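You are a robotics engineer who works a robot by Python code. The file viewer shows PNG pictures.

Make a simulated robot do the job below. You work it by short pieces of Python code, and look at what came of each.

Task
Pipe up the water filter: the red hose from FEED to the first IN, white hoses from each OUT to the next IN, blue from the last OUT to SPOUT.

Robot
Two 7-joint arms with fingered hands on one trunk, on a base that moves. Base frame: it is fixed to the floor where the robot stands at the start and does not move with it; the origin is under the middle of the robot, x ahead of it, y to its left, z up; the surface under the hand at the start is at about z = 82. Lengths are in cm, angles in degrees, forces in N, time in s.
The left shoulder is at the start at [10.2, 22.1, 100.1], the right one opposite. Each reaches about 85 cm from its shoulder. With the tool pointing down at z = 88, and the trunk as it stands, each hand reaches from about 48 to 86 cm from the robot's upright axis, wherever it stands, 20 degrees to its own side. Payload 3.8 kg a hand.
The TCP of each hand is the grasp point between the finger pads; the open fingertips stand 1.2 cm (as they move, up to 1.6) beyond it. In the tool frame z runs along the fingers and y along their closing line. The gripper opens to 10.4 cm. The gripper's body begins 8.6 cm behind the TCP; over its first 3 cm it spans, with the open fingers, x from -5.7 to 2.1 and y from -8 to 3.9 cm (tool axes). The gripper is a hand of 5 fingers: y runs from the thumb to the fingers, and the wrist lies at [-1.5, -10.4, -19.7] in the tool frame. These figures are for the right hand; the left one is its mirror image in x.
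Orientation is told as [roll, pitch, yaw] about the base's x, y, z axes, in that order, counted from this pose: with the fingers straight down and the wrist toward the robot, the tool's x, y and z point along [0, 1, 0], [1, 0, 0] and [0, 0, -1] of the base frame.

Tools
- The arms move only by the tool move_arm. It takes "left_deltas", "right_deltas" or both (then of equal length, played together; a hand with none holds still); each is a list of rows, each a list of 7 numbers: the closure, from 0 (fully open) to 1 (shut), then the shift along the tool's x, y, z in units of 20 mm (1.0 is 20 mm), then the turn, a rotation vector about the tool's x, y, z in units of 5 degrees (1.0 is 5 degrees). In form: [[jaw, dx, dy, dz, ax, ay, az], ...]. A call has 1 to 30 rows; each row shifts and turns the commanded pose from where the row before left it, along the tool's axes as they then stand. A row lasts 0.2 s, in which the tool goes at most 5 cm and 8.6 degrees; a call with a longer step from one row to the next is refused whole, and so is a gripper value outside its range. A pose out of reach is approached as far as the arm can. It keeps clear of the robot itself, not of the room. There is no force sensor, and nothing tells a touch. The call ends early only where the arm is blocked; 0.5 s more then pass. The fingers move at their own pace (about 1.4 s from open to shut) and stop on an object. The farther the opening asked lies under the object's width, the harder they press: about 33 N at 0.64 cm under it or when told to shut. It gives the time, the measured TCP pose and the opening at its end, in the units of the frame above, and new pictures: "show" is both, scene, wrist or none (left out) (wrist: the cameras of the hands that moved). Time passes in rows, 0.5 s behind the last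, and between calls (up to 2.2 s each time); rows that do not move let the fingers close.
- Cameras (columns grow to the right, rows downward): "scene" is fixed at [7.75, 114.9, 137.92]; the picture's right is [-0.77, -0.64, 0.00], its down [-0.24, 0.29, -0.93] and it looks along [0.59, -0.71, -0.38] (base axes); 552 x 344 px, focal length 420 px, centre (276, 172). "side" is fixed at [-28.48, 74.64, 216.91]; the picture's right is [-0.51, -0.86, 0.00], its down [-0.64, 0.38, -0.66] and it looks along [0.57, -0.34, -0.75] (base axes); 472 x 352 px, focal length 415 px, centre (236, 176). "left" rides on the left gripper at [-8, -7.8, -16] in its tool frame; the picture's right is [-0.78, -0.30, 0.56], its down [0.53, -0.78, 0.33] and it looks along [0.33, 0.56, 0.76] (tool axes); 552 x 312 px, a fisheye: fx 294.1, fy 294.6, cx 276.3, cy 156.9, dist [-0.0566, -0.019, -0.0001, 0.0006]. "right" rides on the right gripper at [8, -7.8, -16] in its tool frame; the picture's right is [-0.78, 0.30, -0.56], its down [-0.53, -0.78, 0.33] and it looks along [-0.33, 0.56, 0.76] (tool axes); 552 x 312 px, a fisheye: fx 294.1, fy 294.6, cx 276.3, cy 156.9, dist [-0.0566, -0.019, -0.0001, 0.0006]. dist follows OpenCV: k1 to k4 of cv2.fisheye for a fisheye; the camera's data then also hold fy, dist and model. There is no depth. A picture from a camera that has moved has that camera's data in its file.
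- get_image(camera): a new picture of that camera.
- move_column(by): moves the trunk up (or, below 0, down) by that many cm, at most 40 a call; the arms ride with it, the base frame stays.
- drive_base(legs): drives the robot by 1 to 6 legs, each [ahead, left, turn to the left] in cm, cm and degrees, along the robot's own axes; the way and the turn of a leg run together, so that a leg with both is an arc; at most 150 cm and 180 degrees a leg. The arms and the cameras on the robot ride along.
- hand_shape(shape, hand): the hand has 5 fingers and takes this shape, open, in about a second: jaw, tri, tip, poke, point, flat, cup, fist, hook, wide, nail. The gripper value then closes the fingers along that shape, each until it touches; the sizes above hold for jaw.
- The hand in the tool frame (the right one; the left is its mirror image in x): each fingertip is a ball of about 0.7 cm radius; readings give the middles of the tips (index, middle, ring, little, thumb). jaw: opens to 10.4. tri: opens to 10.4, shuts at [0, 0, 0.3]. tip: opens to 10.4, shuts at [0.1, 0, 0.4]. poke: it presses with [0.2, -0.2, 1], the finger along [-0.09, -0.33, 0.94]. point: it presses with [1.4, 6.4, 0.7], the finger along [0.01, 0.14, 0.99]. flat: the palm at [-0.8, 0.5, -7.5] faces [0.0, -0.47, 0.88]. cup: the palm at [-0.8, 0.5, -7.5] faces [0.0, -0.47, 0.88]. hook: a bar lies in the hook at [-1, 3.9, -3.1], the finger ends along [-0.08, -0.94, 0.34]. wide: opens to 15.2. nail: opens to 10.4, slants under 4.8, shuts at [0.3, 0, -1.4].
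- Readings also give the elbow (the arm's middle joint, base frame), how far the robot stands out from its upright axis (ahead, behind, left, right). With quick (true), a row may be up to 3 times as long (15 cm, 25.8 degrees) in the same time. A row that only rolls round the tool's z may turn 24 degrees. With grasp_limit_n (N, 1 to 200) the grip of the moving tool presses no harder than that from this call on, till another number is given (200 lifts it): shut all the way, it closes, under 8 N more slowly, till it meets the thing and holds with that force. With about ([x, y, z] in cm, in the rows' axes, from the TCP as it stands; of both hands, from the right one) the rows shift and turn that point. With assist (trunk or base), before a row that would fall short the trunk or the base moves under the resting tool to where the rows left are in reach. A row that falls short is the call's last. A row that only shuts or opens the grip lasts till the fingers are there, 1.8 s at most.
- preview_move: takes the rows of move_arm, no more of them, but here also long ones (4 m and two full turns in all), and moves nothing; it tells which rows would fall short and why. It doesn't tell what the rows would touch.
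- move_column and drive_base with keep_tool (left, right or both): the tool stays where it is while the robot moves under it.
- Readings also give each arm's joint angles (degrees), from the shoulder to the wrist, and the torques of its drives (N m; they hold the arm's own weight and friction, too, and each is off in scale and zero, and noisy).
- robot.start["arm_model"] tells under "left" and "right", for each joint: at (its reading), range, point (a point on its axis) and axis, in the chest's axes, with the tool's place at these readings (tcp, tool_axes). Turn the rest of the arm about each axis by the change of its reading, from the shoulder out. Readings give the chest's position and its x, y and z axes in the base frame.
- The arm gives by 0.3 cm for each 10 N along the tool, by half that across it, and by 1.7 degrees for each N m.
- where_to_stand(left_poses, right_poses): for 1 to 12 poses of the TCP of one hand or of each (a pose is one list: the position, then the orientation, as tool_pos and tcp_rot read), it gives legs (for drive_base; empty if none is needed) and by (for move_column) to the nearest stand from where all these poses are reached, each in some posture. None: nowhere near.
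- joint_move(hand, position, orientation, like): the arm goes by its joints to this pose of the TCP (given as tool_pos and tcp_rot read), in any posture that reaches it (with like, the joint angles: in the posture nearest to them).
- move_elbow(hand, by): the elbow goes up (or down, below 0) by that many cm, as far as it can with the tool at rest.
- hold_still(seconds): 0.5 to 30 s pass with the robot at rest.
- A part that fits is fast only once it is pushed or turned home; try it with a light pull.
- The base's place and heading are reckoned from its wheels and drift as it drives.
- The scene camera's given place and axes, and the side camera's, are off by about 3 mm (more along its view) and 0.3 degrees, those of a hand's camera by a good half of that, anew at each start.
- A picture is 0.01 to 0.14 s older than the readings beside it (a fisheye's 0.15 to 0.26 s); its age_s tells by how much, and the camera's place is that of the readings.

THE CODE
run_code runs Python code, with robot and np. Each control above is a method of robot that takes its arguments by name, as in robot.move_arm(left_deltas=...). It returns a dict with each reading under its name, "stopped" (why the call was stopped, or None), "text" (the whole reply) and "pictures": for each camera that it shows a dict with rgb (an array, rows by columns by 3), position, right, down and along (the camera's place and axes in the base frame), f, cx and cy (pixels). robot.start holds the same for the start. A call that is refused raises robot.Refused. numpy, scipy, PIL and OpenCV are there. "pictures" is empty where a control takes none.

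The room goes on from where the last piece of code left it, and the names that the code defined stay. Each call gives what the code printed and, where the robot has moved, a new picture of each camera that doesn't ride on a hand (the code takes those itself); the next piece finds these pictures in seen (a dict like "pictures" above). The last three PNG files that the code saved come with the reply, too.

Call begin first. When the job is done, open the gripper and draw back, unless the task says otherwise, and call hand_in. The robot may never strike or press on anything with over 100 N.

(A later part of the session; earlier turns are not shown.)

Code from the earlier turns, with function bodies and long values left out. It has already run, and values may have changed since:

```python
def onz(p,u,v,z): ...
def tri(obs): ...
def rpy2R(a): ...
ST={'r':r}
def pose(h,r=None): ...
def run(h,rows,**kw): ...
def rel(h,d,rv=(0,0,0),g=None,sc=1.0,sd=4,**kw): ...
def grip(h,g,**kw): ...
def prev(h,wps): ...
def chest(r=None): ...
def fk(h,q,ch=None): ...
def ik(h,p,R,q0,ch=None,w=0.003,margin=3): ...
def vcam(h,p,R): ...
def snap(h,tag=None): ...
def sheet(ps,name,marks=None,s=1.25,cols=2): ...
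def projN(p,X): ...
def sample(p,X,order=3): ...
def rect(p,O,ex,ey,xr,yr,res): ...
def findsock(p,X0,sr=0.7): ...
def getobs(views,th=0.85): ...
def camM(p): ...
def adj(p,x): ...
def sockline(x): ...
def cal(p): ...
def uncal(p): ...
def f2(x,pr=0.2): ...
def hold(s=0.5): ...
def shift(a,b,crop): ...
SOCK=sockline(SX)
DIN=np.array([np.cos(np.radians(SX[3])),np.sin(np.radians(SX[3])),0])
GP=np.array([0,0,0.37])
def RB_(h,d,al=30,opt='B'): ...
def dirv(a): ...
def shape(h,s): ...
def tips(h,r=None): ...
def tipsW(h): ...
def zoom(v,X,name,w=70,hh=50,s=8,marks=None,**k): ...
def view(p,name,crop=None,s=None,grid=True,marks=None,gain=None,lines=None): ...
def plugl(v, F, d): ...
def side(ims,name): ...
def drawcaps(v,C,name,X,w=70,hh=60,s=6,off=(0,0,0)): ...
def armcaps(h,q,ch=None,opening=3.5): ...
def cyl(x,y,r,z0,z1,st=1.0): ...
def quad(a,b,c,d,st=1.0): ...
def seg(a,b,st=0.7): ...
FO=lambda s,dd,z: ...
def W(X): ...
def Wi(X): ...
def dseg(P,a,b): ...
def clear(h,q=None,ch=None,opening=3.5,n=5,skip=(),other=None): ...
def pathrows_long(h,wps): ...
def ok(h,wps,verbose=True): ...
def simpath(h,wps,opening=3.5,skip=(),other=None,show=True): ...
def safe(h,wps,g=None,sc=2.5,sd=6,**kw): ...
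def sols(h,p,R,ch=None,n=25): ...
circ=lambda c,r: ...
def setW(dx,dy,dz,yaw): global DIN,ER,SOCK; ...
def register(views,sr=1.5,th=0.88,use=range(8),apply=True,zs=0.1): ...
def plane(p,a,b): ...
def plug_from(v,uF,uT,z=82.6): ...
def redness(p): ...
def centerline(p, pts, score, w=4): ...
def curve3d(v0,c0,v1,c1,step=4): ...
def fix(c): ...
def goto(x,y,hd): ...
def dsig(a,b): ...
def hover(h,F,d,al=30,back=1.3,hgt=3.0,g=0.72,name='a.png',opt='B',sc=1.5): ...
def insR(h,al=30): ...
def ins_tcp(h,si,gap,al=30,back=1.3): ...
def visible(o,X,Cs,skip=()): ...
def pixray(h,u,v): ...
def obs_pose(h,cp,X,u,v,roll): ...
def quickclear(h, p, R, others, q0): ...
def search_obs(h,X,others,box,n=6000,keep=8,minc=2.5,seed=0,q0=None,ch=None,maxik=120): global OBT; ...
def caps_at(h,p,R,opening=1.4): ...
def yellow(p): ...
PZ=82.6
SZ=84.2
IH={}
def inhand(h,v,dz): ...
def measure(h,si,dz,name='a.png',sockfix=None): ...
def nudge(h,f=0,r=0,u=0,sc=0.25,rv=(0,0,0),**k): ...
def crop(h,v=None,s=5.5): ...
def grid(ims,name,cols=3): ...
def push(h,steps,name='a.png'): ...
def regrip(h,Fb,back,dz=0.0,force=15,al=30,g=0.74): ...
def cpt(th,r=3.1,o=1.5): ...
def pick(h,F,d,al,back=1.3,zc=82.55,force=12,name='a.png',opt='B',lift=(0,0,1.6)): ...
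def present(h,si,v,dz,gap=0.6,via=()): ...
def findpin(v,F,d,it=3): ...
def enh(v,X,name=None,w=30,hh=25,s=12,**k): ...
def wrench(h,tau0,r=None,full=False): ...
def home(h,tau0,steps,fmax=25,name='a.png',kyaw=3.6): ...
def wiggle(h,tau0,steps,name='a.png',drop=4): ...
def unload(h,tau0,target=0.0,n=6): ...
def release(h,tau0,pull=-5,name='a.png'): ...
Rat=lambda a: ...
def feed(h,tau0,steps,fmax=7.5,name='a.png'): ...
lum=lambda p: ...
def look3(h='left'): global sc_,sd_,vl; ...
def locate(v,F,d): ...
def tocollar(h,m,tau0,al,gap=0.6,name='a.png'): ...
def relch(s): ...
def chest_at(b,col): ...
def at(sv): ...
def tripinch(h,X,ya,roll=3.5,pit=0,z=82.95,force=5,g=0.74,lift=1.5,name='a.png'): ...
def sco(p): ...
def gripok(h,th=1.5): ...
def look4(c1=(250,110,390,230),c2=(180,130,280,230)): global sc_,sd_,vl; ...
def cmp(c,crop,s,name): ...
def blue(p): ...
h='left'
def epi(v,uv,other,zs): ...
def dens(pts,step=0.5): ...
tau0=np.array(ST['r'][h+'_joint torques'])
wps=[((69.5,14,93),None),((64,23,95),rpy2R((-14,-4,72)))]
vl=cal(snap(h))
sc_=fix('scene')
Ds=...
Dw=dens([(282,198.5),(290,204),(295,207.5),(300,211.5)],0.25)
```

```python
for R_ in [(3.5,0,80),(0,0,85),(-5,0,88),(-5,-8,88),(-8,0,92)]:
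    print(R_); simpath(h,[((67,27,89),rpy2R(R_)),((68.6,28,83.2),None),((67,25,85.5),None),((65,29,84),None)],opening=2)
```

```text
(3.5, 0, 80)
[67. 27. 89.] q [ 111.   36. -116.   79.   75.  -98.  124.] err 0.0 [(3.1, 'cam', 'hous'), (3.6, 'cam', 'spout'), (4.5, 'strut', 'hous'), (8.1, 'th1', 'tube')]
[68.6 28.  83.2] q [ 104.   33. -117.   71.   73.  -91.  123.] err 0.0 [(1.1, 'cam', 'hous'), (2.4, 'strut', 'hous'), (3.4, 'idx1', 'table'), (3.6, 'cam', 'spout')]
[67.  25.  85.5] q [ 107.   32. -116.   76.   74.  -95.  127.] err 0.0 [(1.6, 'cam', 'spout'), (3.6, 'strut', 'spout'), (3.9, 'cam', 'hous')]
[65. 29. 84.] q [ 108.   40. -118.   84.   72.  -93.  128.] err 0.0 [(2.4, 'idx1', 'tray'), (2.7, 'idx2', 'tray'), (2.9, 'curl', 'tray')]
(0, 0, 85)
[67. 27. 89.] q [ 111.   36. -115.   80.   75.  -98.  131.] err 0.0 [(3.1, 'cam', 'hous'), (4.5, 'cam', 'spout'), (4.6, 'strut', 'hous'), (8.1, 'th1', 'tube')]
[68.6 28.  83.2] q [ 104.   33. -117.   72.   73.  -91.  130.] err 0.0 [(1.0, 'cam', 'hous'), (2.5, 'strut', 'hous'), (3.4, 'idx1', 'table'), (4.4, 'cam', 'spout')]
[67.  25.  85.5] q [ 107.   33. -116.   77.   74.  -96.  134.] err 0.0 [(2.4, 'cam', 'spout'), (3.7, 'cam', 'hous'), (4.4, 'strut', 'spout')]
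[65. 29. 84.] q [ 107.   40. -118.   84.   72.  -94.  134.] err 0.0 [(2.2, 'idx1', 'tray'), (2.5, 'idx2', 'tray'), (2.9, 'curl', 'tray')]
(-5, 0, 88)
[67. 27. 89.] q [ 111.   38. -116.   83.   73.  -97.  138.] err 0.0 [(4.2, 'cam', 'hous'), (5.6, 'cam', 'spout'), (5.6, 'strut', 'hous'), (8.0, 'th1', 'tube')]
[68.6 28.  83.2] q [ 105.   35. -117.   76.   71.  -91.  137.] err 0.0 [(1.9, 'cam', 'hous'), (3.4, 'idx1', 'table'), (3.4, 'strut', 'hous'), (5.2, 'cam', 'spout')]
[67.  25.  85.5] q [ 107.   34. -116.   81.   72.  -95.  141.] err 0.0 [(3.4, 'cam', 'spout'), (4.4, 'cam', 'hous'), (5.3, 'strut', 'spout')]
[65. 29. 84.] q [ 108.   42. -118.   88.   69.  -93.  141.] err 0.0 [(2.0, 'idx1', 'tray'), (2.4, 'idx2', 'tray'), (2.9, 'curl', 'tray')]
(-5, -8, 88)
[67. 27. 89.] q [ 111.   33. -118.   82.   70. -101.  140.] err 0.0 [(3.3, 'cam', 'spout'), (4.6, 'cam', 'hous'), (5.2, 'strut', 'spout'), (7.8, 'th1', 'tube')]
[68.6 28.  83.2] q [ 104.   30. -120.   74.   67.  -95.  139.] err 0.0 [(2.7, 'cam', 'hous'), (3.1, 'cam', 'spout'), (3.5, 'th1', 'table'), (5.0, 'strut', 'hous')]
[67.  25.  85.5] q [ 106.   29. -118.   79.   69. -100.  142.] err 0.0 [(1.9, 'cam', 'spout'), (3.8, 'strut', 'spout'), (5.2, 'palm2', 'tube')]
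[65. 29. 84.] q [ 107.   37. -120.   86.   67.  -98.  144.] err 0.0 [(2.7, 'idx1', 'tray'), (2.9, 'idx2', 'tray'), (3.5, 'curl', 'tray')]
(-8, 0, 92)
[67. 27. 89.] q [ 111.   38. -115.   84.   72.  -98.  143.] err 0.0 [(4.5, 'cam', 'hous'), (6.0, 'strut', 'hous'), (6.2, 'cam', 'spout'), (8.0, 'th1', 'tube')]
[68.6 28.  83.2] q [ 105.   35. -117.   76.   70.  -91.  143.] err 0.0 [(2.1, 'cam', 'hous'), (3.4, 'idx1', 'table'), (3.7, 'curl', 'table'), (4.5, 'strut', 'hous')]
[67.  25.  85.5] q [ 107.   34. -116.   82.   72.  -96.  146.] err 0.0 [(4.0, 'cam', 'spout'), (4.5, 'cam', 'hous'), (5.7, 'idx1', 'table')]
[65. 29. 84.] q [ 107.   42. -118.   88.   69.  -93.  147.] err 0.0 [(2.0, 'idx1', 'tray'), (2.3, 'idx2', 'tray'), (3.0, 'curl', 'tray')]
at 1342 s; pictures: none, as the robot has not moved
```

```python
Rp=rpy2R([-4,-2,88]); wps=[((67,27.5,89),Rp),((68.6,27.9,86),Rp)]; simpath(h,wps,opening=2.2); safe(h,wps,sc=1.2,sd=4); hold(); print(clear(h))
vv=tripinch(h,np.array([68.6,27.9]),88,roll=-4,pit=-2,z=83.25,g=0.78,lift=0.2,force=6)
vl=vv[2]; view(vl,'b.png',(240,110,480,290),5,gain=1); print(pose(h)[0])
```

```text
[67.  27.5 89. ] q [ 111.   37. -116.   82.   72.  -98.  137.] err 0.0 [(3.8, 'cam', 'hous'), (5.2, 'cam', 'spout'), (5.2, 'strut', 'hous'), (8.0, 'th1', 'tube')]
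[68.6 27.9 86. ] q [ 107.   34. -117.   76.   71.  -95.  135.] err 0.0 [(1.8, 'cam', 'hous'), (3.2, 'strut', 'hous'), (4.7, 'cam', 'spout')]
[(1.8, 'cam', 'hous'), (3.3, 'strut', 'hous'), (4.9, 'cam', 'spout'), (4.9, 'idx2', 'tray'), (5.1, 'idx1', 'tray')]
[68.6 27.9 85.5] q [ 106.   33. -117.   74.   72.  -94.  136.] err 0.0 [(1.8, 'cam', 'hous'), (3.2, 'strut', 'hous'), (4.7, 'cam', 'spout')]
[68.6 27.9 83.2] q [ 104.   32. -118.   73.   71.  -92.  137.] err 0.0 [(1.8, 'cam', 'hous'), (3.2, 'strut', 'hous'), (3.6, 'idx1', 'table')]
[68.68 27.96 83.29] [83.02 82.87 82.94] F [ 0.1  0.  -1. ]
0.0 [68.67 27.89 83.39] [-0.86  0.48  0.52  0.75  0.48  0.42  0.04 -1.13  0.47] [1.85 1.76] F [-0.1  0.2 -3.5]
0.0 [-0.86  0.48  0.52  0.9   0.6   0.54  0.04 -1.13  0.47] [1.85 1.93]
[68.65 27.91 83.4 ]
at 1352 s; pictures: scene, side, a.png, b.png
```

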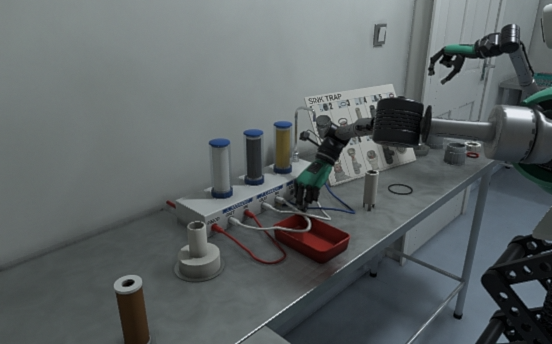

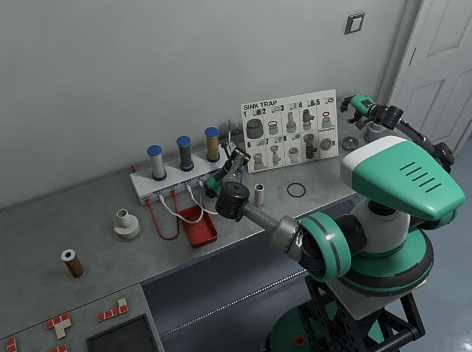

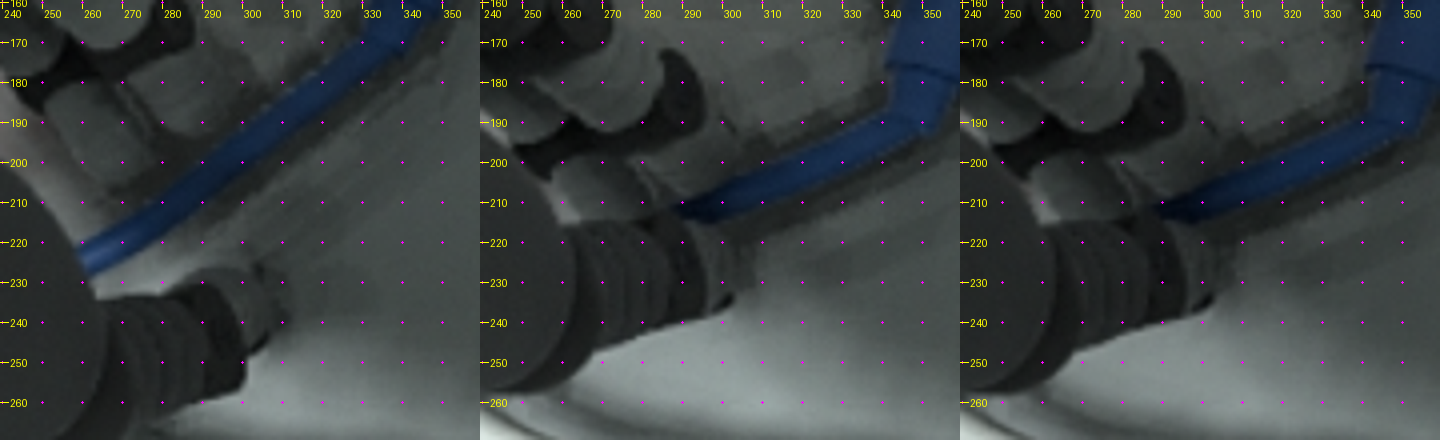

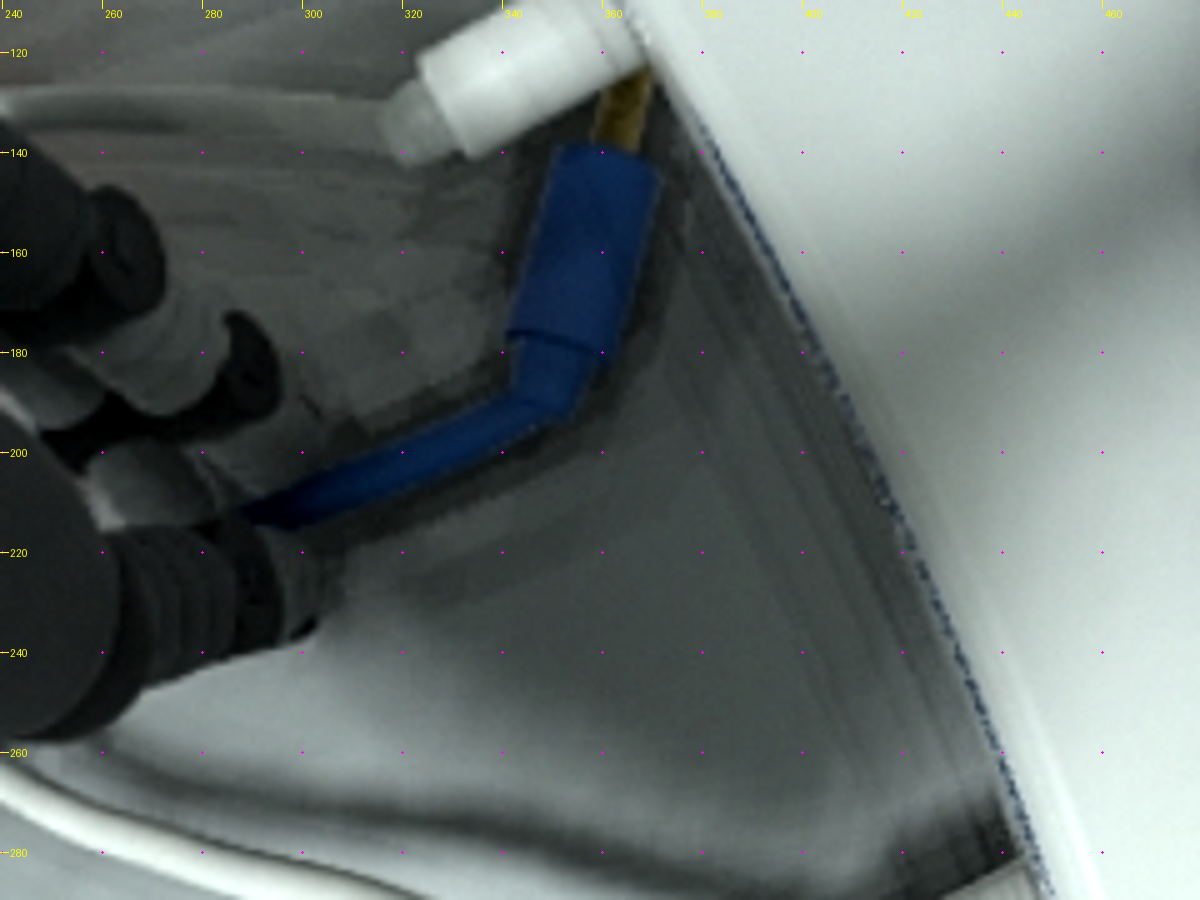

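```python
print(onz(vl,364,123,PZ),onz(vl,348,190,82.7))
p0=pose(h)[0]
wps=[(p0+[-0.5,-0.8,0.8],None),(p0+[-0.9,-1.5,2.3],None),(p0+[-2.1,-3.3,2.4],None)]; simpath(h,wps,opening=0.5); safe(h,wps,sc=0.4); hold(); print(gripok(h)); vl=cal(snap(h)); view(vl,'a.png',(240,110,480,290),5,gain=1)
```

```text
[76.34 30.77 82.6 ] [73.17 27.15 82.7 ]
[68.15 27.11 84.2 ] q [ 105.   32. -117.   74.   71.  -94.  137.] err 0.0 [(2.4, 'cam', 'hous'), (3.7, 'strut', 'hous'), (4.0, 'cam', 'spout')]
[67.75 26.41 85.7 ] q [ 106.   33. -116.   76.   72.  -96.  137.] err 0.0 [(3.0, 'cam', 'hous'), (3.5, 'cam', 'spout'), (4.4, 'strut', 'hous')]
[66.55 24.61 85.8 ] q [ 106.   32. -116.   79.   72.  -97.  141.] err 0.0 [(2.7, 'cam', 'spout'), (4.6, 'strut', 'spout'), (4.9, 'cam', 'hous')]
[66.41 24.76 85.81] [1.85 1.93]
True
at 1356 s; pictures: scene, side, a.png
```

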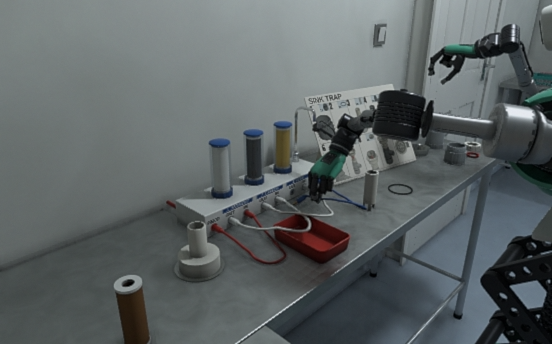

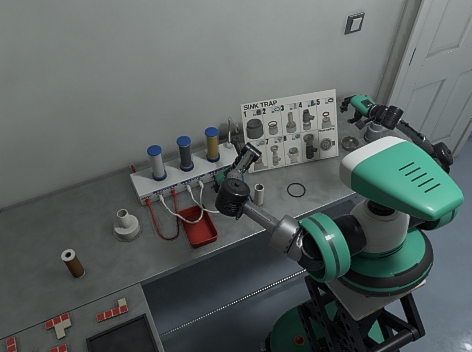

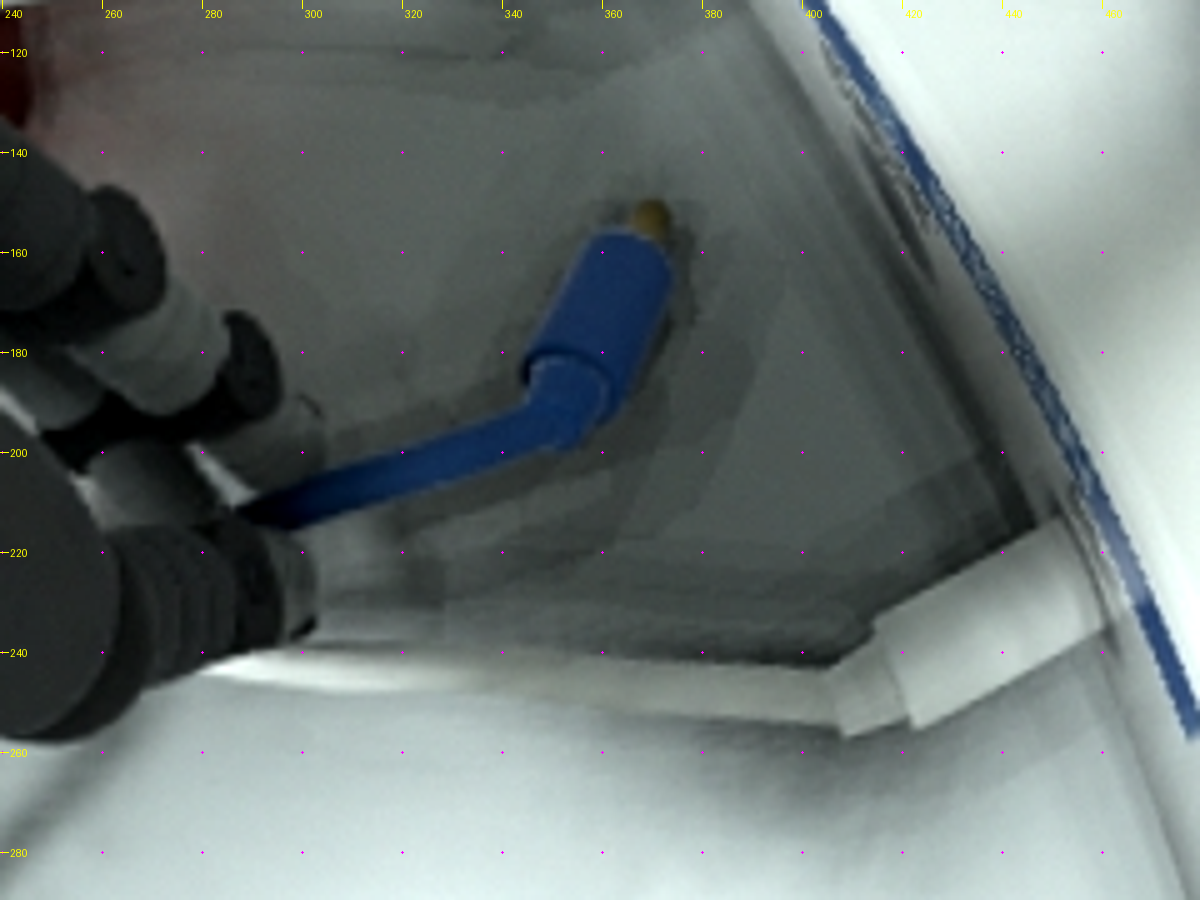

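```python
print(onz(vl,370,152,82.25),onz(vl,351,194,84.8)); sc_=fix('scene'); view(sc_,'a.png',(280,160,400,230),11,gain=1); print(onz(sc_,364,208,82.4))
```

```text
[73.25 26.83 82.25] [70.8  23.63 84.8 ]
[55.69 16.32 82.4 ]
at 1356 s; pictures: a.png
```

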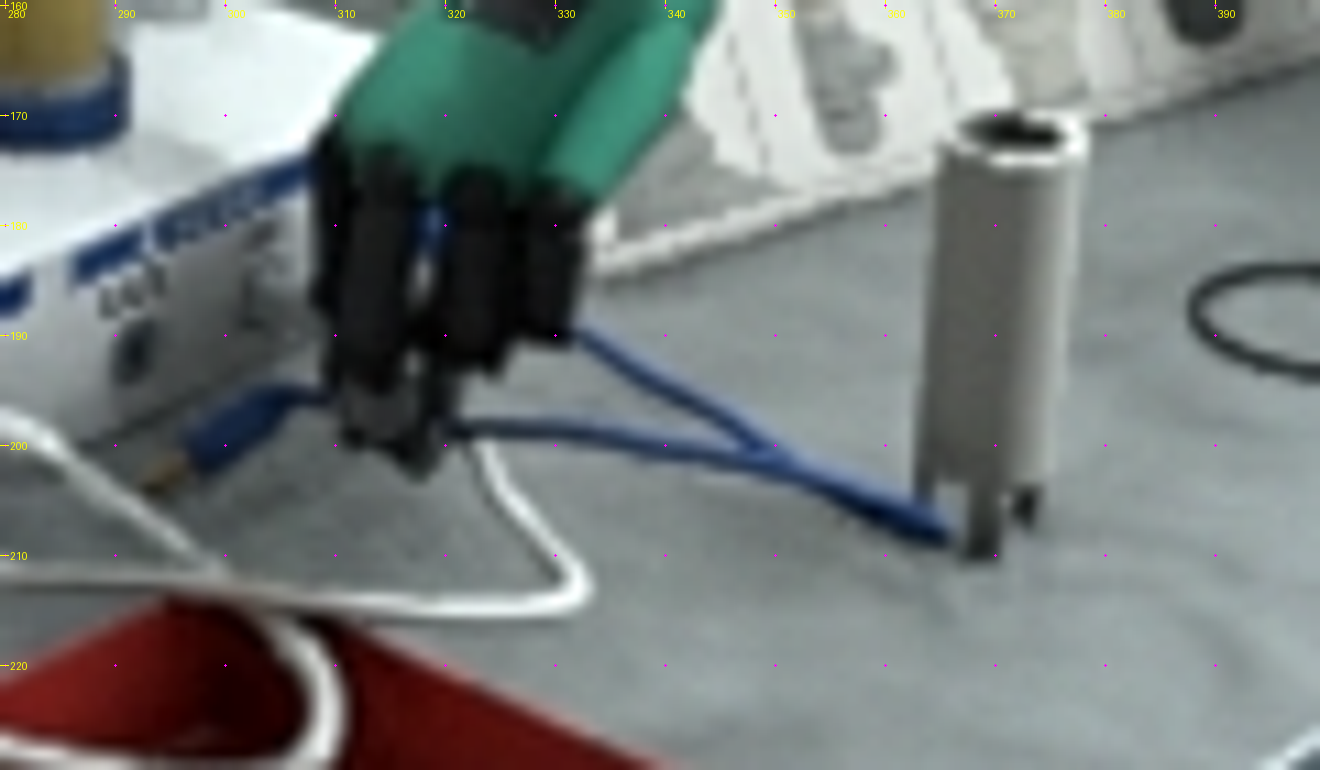

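```python
p0=pose(h)[0]
wps=[(p0+[-1.2,1.4,0],None),(p0+[-1.6,3.2,0],None),(p0+[-1.7,3.2,-1.9],None)]; simpath(h,wps,opening=2); safe(h,wps,sc=0.4); hold(); print(gripok(h)); vl=cal(snap(h)); view(vl,'a.png',(240,110,480,290),5,gain=1);  sc_=fix('scene'); view(sc_,'b.png',(280,160,400,230),11,gain=1)
```

```text
[65.21 26.16 85.81] q [ 109.   36. -118.   85.   73.  -97.  142.] err 0.0 [(4.7, 'cam', 'spout'), (5.4, 'cam', 'hous'), (5.6, 'idx1', 'tray')]
[64.81 27.96 85.81] q [ 110.   39. -119.   87.   72.  -96.  141.] err 0.0 [(4.1, 'idx1', 'tray'), (4.1, 'idx2', 'tray'), (5.0, 'curl', 'tray')]
[64.71 27.96 83.91] q [ 108.   38. -119.   86.   71.  -95.  142.] err 0.0 [(3.1, 'idx1', 'tray'), (3.4, 'idx2', 'tray'), (4.0, 'curl', 'tray')]
[64.88 27.83 83.86] [1.85 1.93]
True
at 1360 s; pictures: scene, side, a.png, b.png
```

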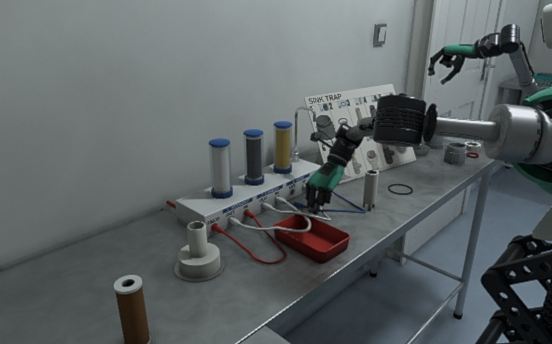

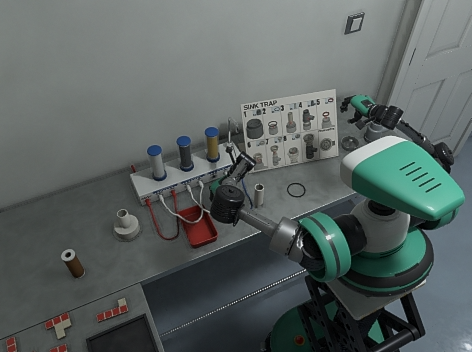

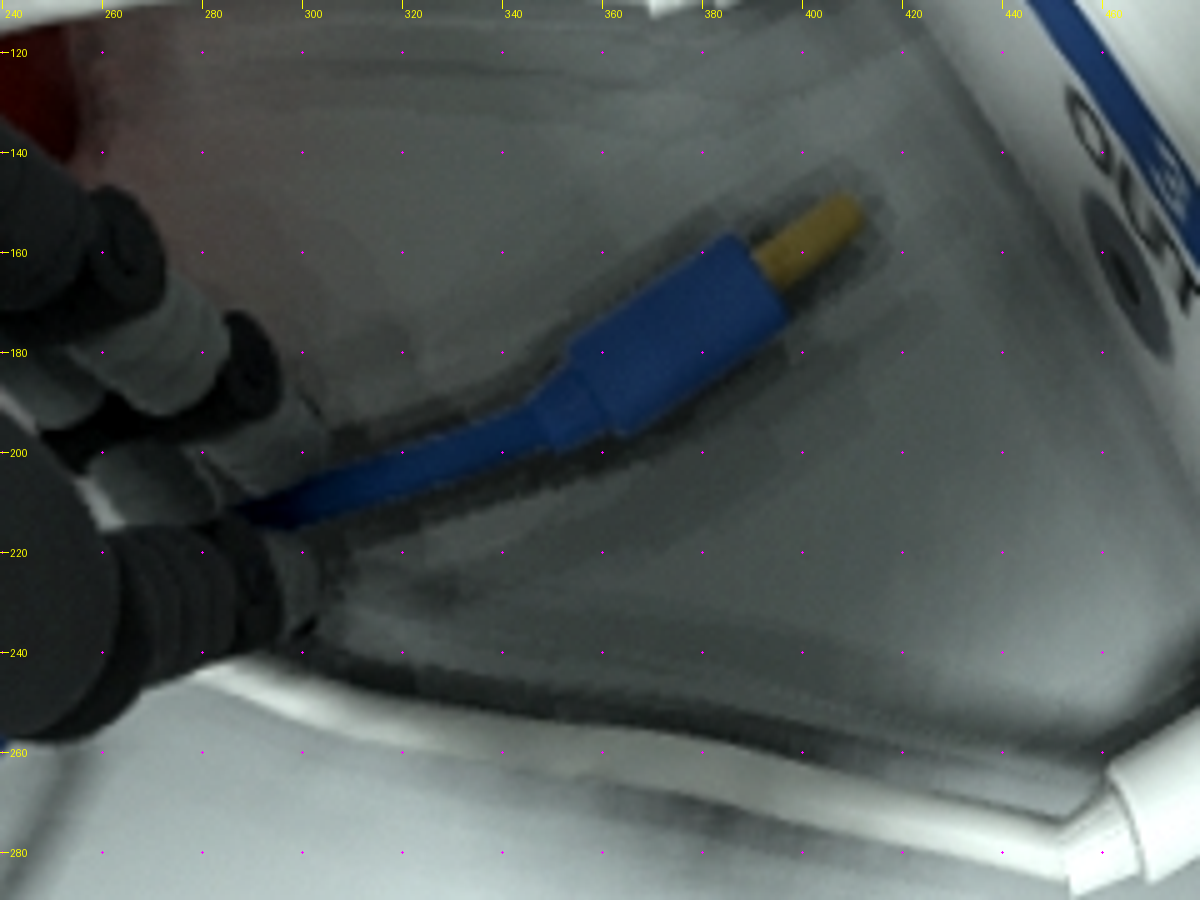

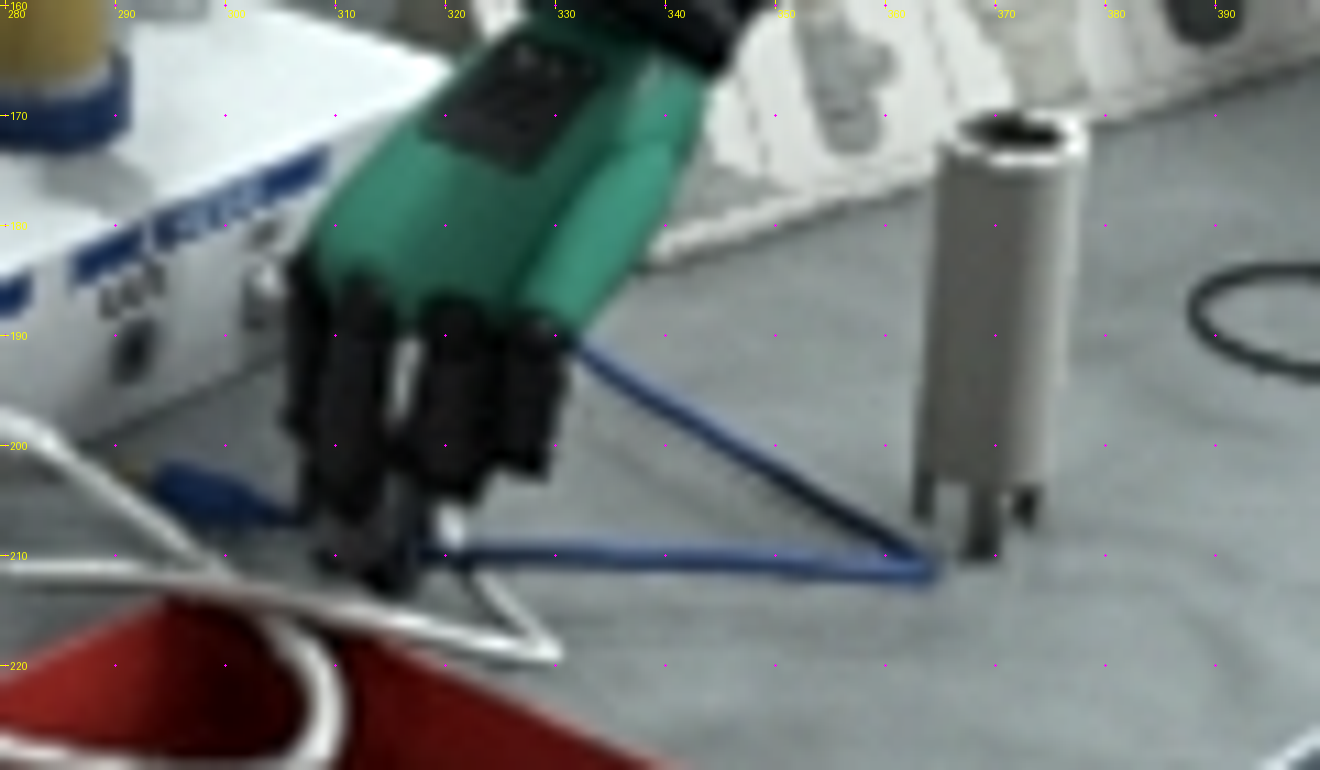

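```python
print(onz(vl,410,151,PZ),onz(vl,349,194,82.9))
rel(h,(0,-0.6,-0.1),sc=0.3); hold(); grip(h,0.82); hold(1); rel(h,(0,0,3.2),sc=0.6); hold(1); vl=cal(snap(h)); view(vl,'a.png',(240,110,480,290),5,gain=1);  sc_=fix('scene'); view(sc_,'b.png',(280,160,400,230),11,gain=1)
```

```text
[74.05 27.24 82.6 ] [69.22 26.89 82.9 ]
at 1367 s; pictures: scene, side, a.png, b.png
```

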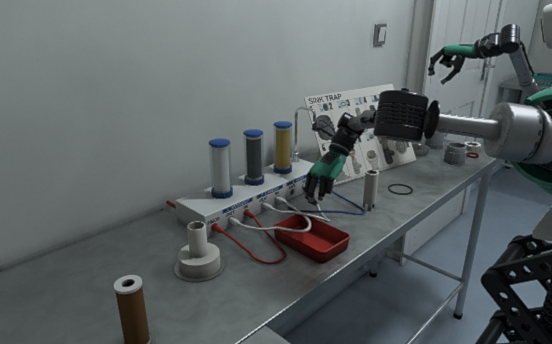

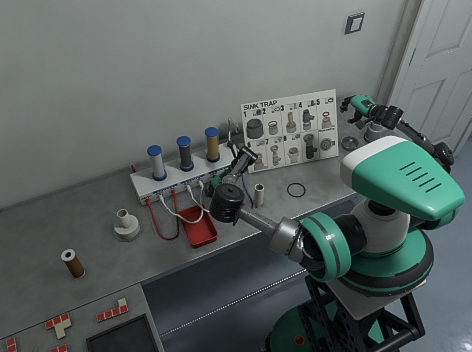

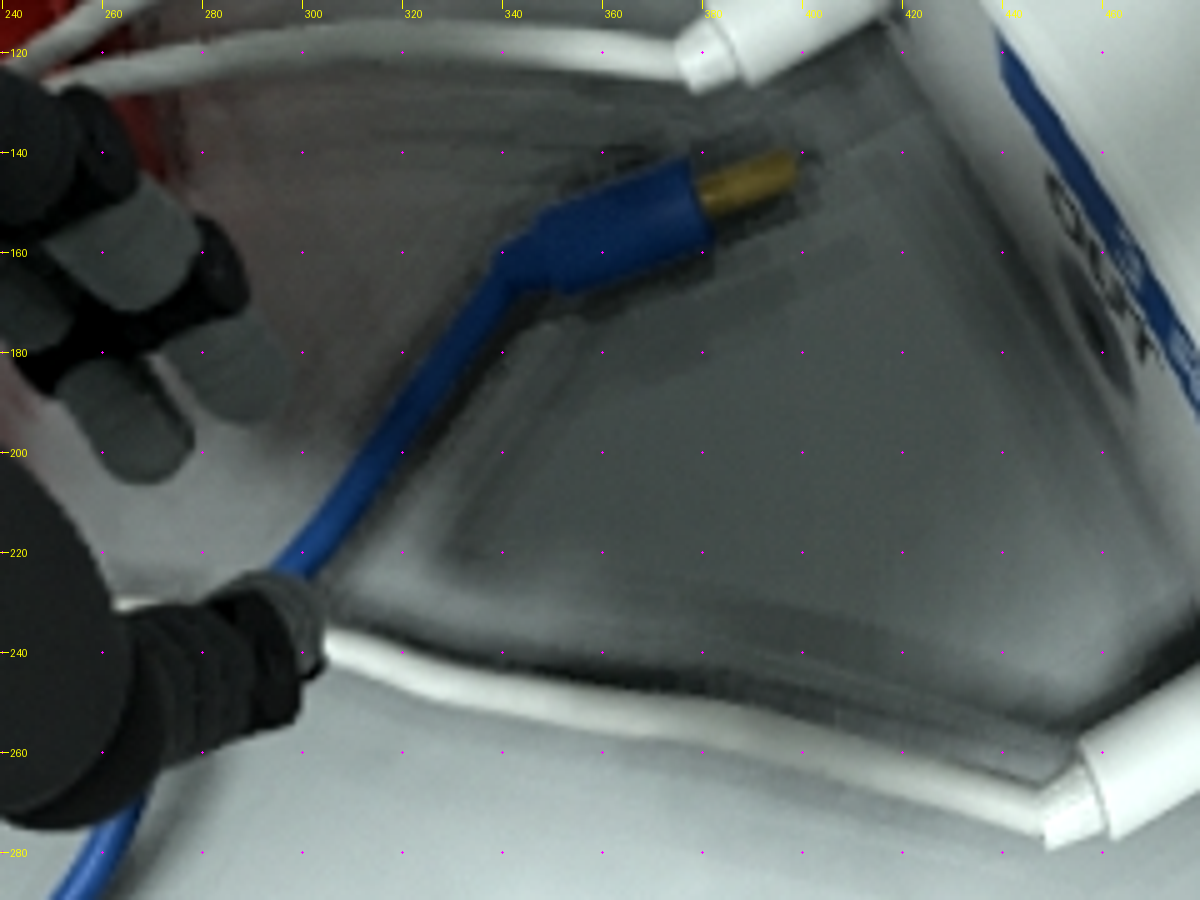

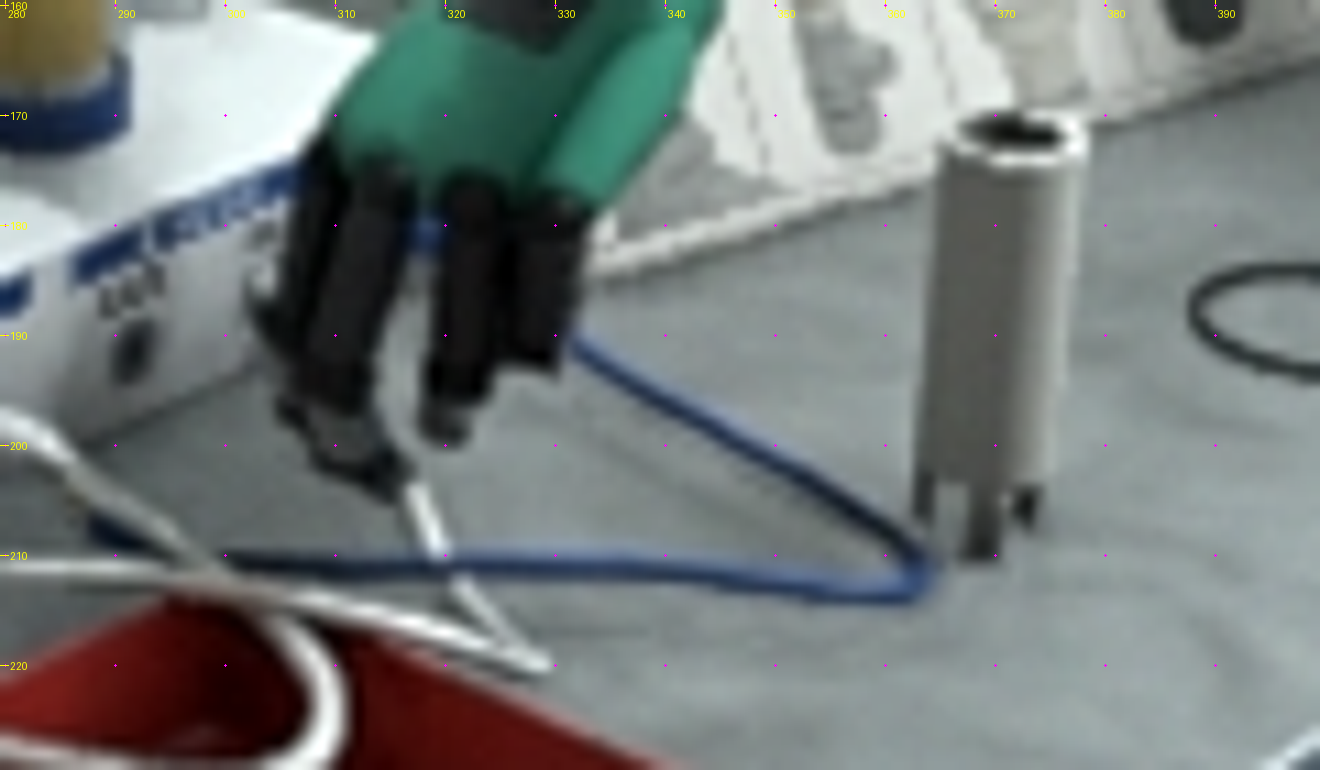

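```python
F,d=locate(vl,onz(vl,380,149,PZ),dirv(-10))
ya=np.degrees(np.arctan2(d[1],d[0]))
S5=np.r_[SOCK[5][:2],SZ]
for al in (20,24,28):
    print('al',al)
    R1=RB_(h,dirv(ya-2),al); R2=RB_(h,DIN,al)
    simpath(h,[(F-1.25*d-R1@GP+[0,0,3],R1),(F-1.25*d-R1@GP,R1),(S5-DIN*3.6-R2@GP,R2),(S5-DIN*2.3-R2@GP,R2)],opening=2.6)
```

```text
F [72.36 29.49 82.6 ] dir -15.9
al 20
[71.04 29.87 85.95] q [ 109.   48. -120.   92.   54.  -75.  138.] err 0.0 [(2.6, 'curl', 'tray'), (4.2, 'idx2', 'box'), (4.2, 'palm2', 'tray'), (4.7, 'idx2', 'tray')]
[71.04 29.87 82.95] q [ 106.   47. -121.   90.   52.  -73.  140.] err 0.0 [(1.0, 'curl', 'tray'), (1.4, 'palm2', 'tray'), (2.5, 'curl', 'table')]
[72.37 24.21 84.55] q [ 104.   33. -116.   79.   60.  -85.  149.] err 0.0 [(2.8, 'cam', 'spout'), (2.8, 'th2', 'box'), (2.9, 'idx2', 'box'), (3.3, 'curl', 'table')]
[73.67 24.11 84.55] q [ 103.   31. -116.   74.   61.  -84.  147.] err 0.0 [(1.5, 'th2', 'box'), (1.6, 'idx2', 'box'), (1.9, 'cam', 'spout')]
al 24
[71.01 29.88 85.94] q [ 109.   50. -120.   95.   49.  -74.  142.] err 0.0 [(2.1, 'curl', 'tray'), (3.7, 'palm2', 'tray'), (4.2, 'idx2', 'box'), (4.7, 'idx2', 'tray')]
[71.01 29.88 82.94] q [ 106.   49. -121.   93.   47.  -71.  145.] err 0.0 [(0.8, 'curl', 'tray'), (0.9, 'palm2', 'tray'), (2.1, 'curl', 'table')]
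[72.35 24.22 84.54] q [ 103.   34. -116.   82.   56.  -84.  154.] err 0.0 [(2.8, 'th2', 'box'), (2.9, 'curl', 'table'), (2.9, 'idx2', 'box'), (3.7, 'curl', 'tray')]
[73.64 24.11 84.54] q [ 103.   32. -116.   78.   57.  -83.  152.] err 0.0 [(1.5, 'th2', 'box'), (1.6, 'idx2', 'box'), (2.4, 'idx1', 'box')]
al 28
[70.99 29.88 85.93] q [ 109.   52. -121.   97.   45.  -72.  147.] err 0.0 [(1.7, 'curl', 'tray'), (3.2, 'palm2', 'tray'), (4.2, 'idx2', 'box'), (4.6, 'idx2', 'tray')]
[70.99 29.88 82.93] q [ 105.   50. -122.   95.   43.  -70.  150.] err 0.0 [(0.3, 'palm2', 'tray'), (0.6, 'curl', 'tray'), (1.7, 'curl', 'table')]
[72.32 24.22 84.53] q [ 103.   36. -116.   85.   52.  -84.  158.] err 0.0 [(2.5, 'curl', 'table'), (2.8, 'th2', 'box'), (2.9, 'idx2', 'box'), (3.1, 'wrist', 'tube')]
[73.62 24.11 84.53] q [ 102.   34. -116.   81.   53.  -82.  157.] err 0.0 [(1.5, 'th2', 'box'), (1.6, 'idx2', 'box'), (2.6, 'idx1', 'box')]
at 1367 s; pictures: none, as the robot has not moved
```

```python
al=20; R1=RB_(h,dirv(ya-2),al); tgt=F-1.25*d-R1@GP; nR=np.array([d[1],-d[0],0])
wps=[((66,26,93),rpy2R((-12,0,78)))]; simpath(h,wps,opening=10.4); safe(h,wps,sc=1.5); shape(h,'tip'); grip(h,0.74)
wps=[(tgt+1.3*nR+[0,0,5.5],R1),(tgt+1.3*nR+[0,0,1.5],R1)]; simpath(h,wps,opening=2.6); safe(h,wps,sc=1.0,sd=4); hold()
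v=cal(snap(h)); view(v,'a.png',(220,140,380,260),7,gain=1,lines=plugl(v,F,d)); F,d=locate(v,F,d); print(tipsW(h)[[0,4]],clear(h,opening=2.6))
```

```text
[66. 26. 93.] q [ 116.   45. -115.   98.   66.  -94.  138.] err 0.0 [(4.2, 'idx2', 'tray'), (6.1, 'th1', 'tube'), (6.7, 'idx1', 'tray'), (7.4, 'th2', 'tube')]
[70.68 28.62 88.45] q [ 112.   48. -119.   94.   55.  -78.  137.] err 0.0 [(4.4, 'idx2', 'box'), (5.1, 'curl', 'tray'), (5.3, 'th2', 'box'), (7.8, 'idx2', 'tray')]
[70.68 28.62 84.45] q [ 107.   46. -120.   92.   53.  -75.  140.] err 0.0 [(2.1, 'curl', 'tray'), (3.2, 'palm2', 'tray'), (4.0, 'curl', 'table')]
F [72.61 29.45 82.6 ] dir -13.5
[[71.41 30.31 84.2 ]
 [70.26 26.33 84.28]] [(2.3, 'curl', 'tray'), (3.5, 'palm2', 'tray'), (4.3, 'curl', 'table'), (4.3, 'idx2', 'box'), (4.5, 'idx1', 'box')]
at 1374 s; pictures: scene, side, a.png
```

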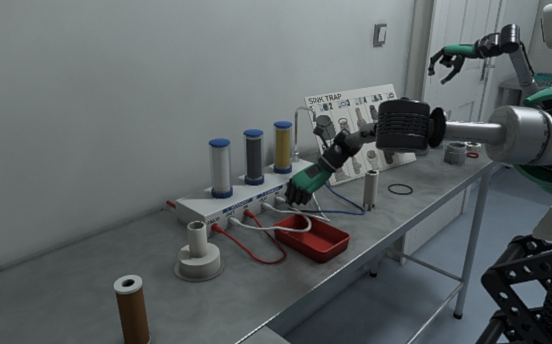

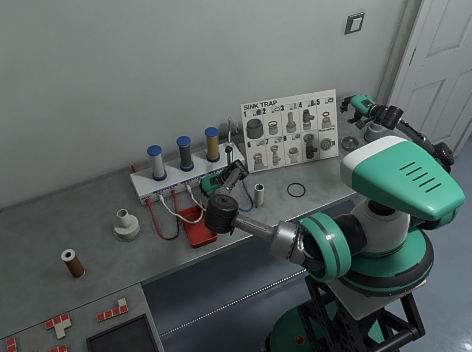

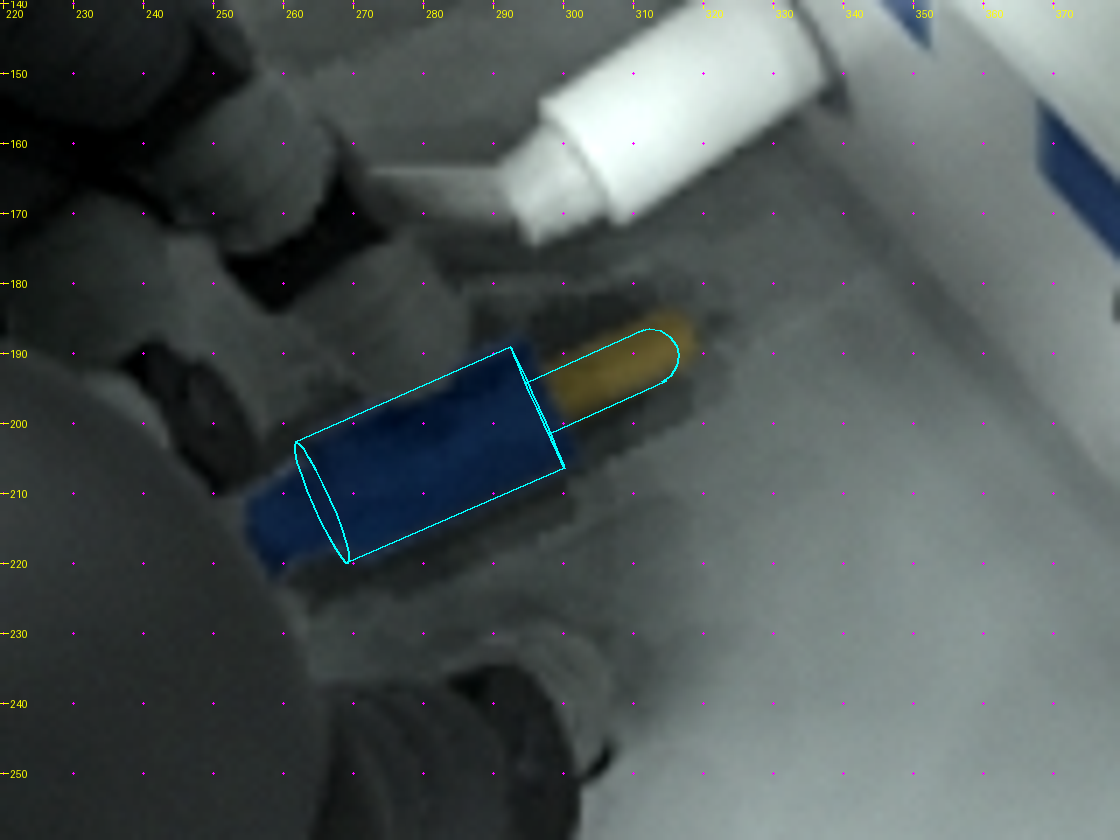

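```python
ya=-14.2; d=dirv(ya); d1=dirv(ya-2); pc=F-1.3*d
vv=pick(h,pc+1.25*d1,d1,al,back=1.25,zc=82.68,force=10,lift=(-0.3,-1.5,0.7)); print(ST['r']['left_joint angles'])
```

```text
tgt [71.23 29.81 83.03] at [71.23 29.91 83.32] tips [72.02 31.91 82.97 70.71 27.88 83.11]
w 0.54 [-0.19  1.09  0.54 -0.02 -1.35  0.35] [71.23 29.91 83.37]
w 0.51 [-0.05  1.08  0.52  0.12 -1.44  0.39] [71.02 28.52 83.88]
[106.3, 44.9, -119.4, 89.9, 53.2, -75.7, 141.2]
at 1382 s; pictures: scene, side, a.png
```

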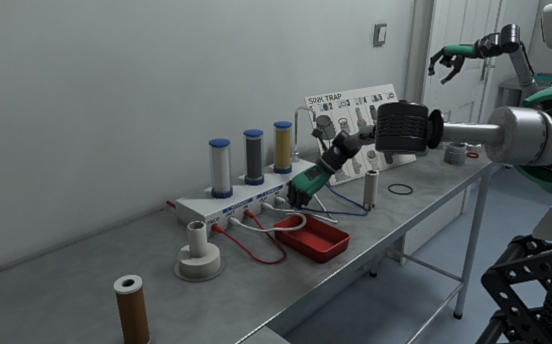

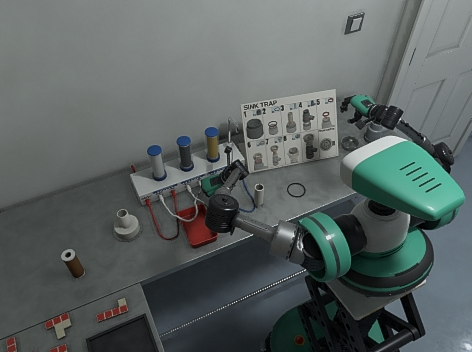

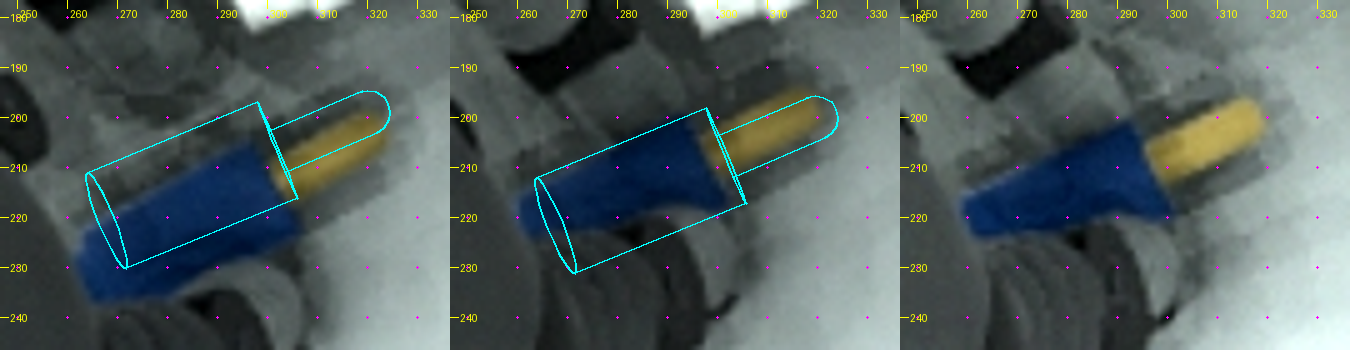

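```python
old=sc_; rel(h,(0,-1.5,1.0),sc=0.4); hold(1.0); a1=crop(h); t1=tips(h)[[0,4]].ravel(); hold(2); v=cal(snap(h)); a2=crop(h,v); print(t1,tips(h)[[0,4]].ravel(),ST['r']['left_width'],pose(h)[0]); side([a1,a2],'a.png')
sc_=fix('scene'); side([view(old,None,(260,180,380,270),6,gain=1),view(sc_,None,(260,180,380,270),6,gain=1)],'b.png')
```

```text
[-0.05  1.08  0.52  0.16 -1.38  0.33] [-0.05  1.08  0.52  0.08 -1.43  0.23] 0.61 [70.91 26.99 84.73]
at 1386 s; pictures: scene, side, a.png, b.png
```

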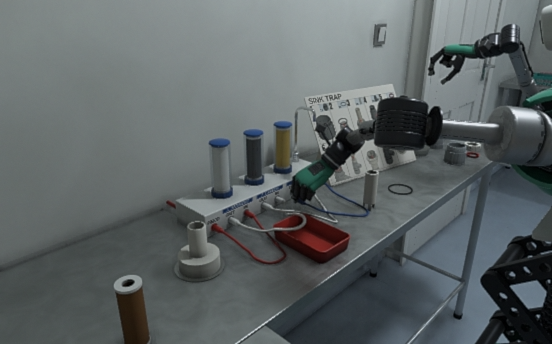

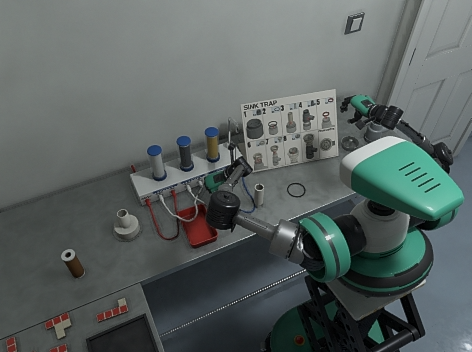

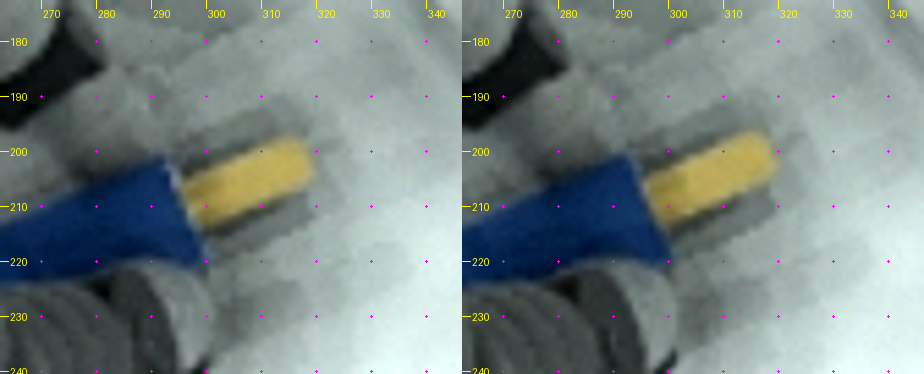

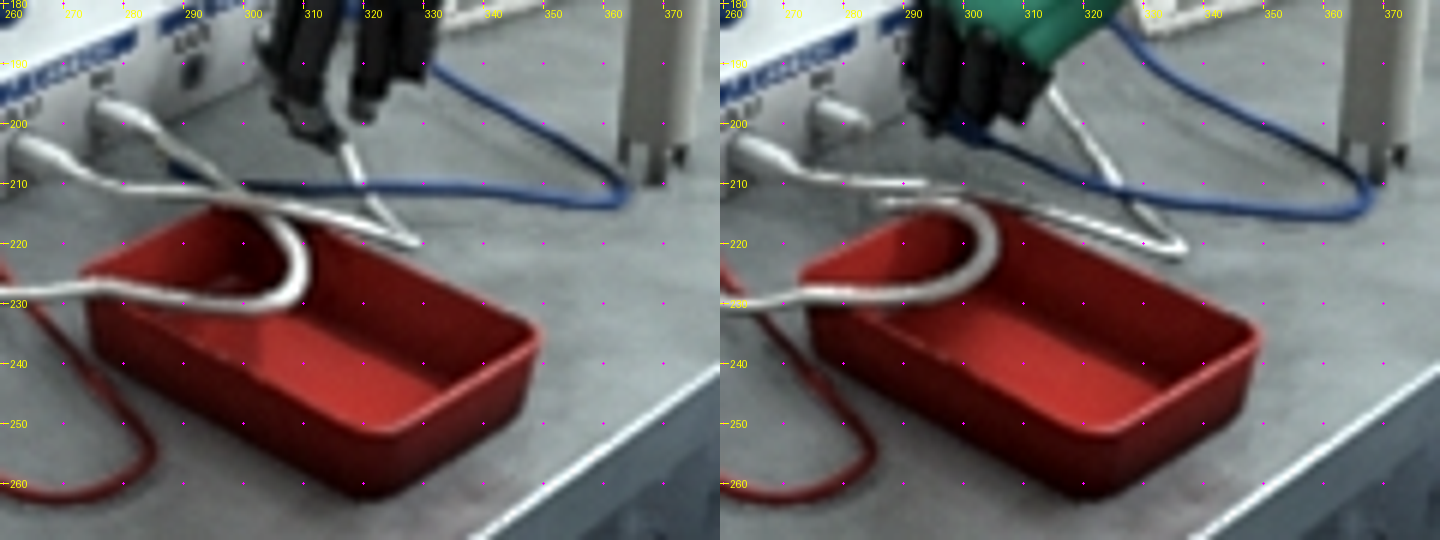

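```python
IH.pop(h,None); m=present(h,5,v,0.72,gap=0.6); print(pose(h)[0],tips(h)[[0,4]].ravel(),clear(h,opening=1.2),ST['r']['left_joint angles'])
```

```text
yaw 9.5 (array([-1.98, -0.03,  1.48]), array([-0.94,  0.04,  0.34]))
tip gap 0.66 right -0.16 up 0.14 yaw -0.0 sockscore 0.57 [-0.08 -0.28  0.  ] w 0.61 pin px [314.98 201.43] [297.38 209.64]
[72.9  24.06 85.06] [-0.05  1.08  0.52  0.08 -1.43  0.23] [(2.3, 'idx2', 'box'), (2.4, 'th2', 'box'), (2.6, 'cam', 'spout'), (2.8, 'idx1', 'box'), (3.4, 'th1', 'box')] [105.2, 33.2, -116.7, 79.2, 60.4, -83.5, 146.5]
at 1388 s; pictures: scene, side, a.png
```

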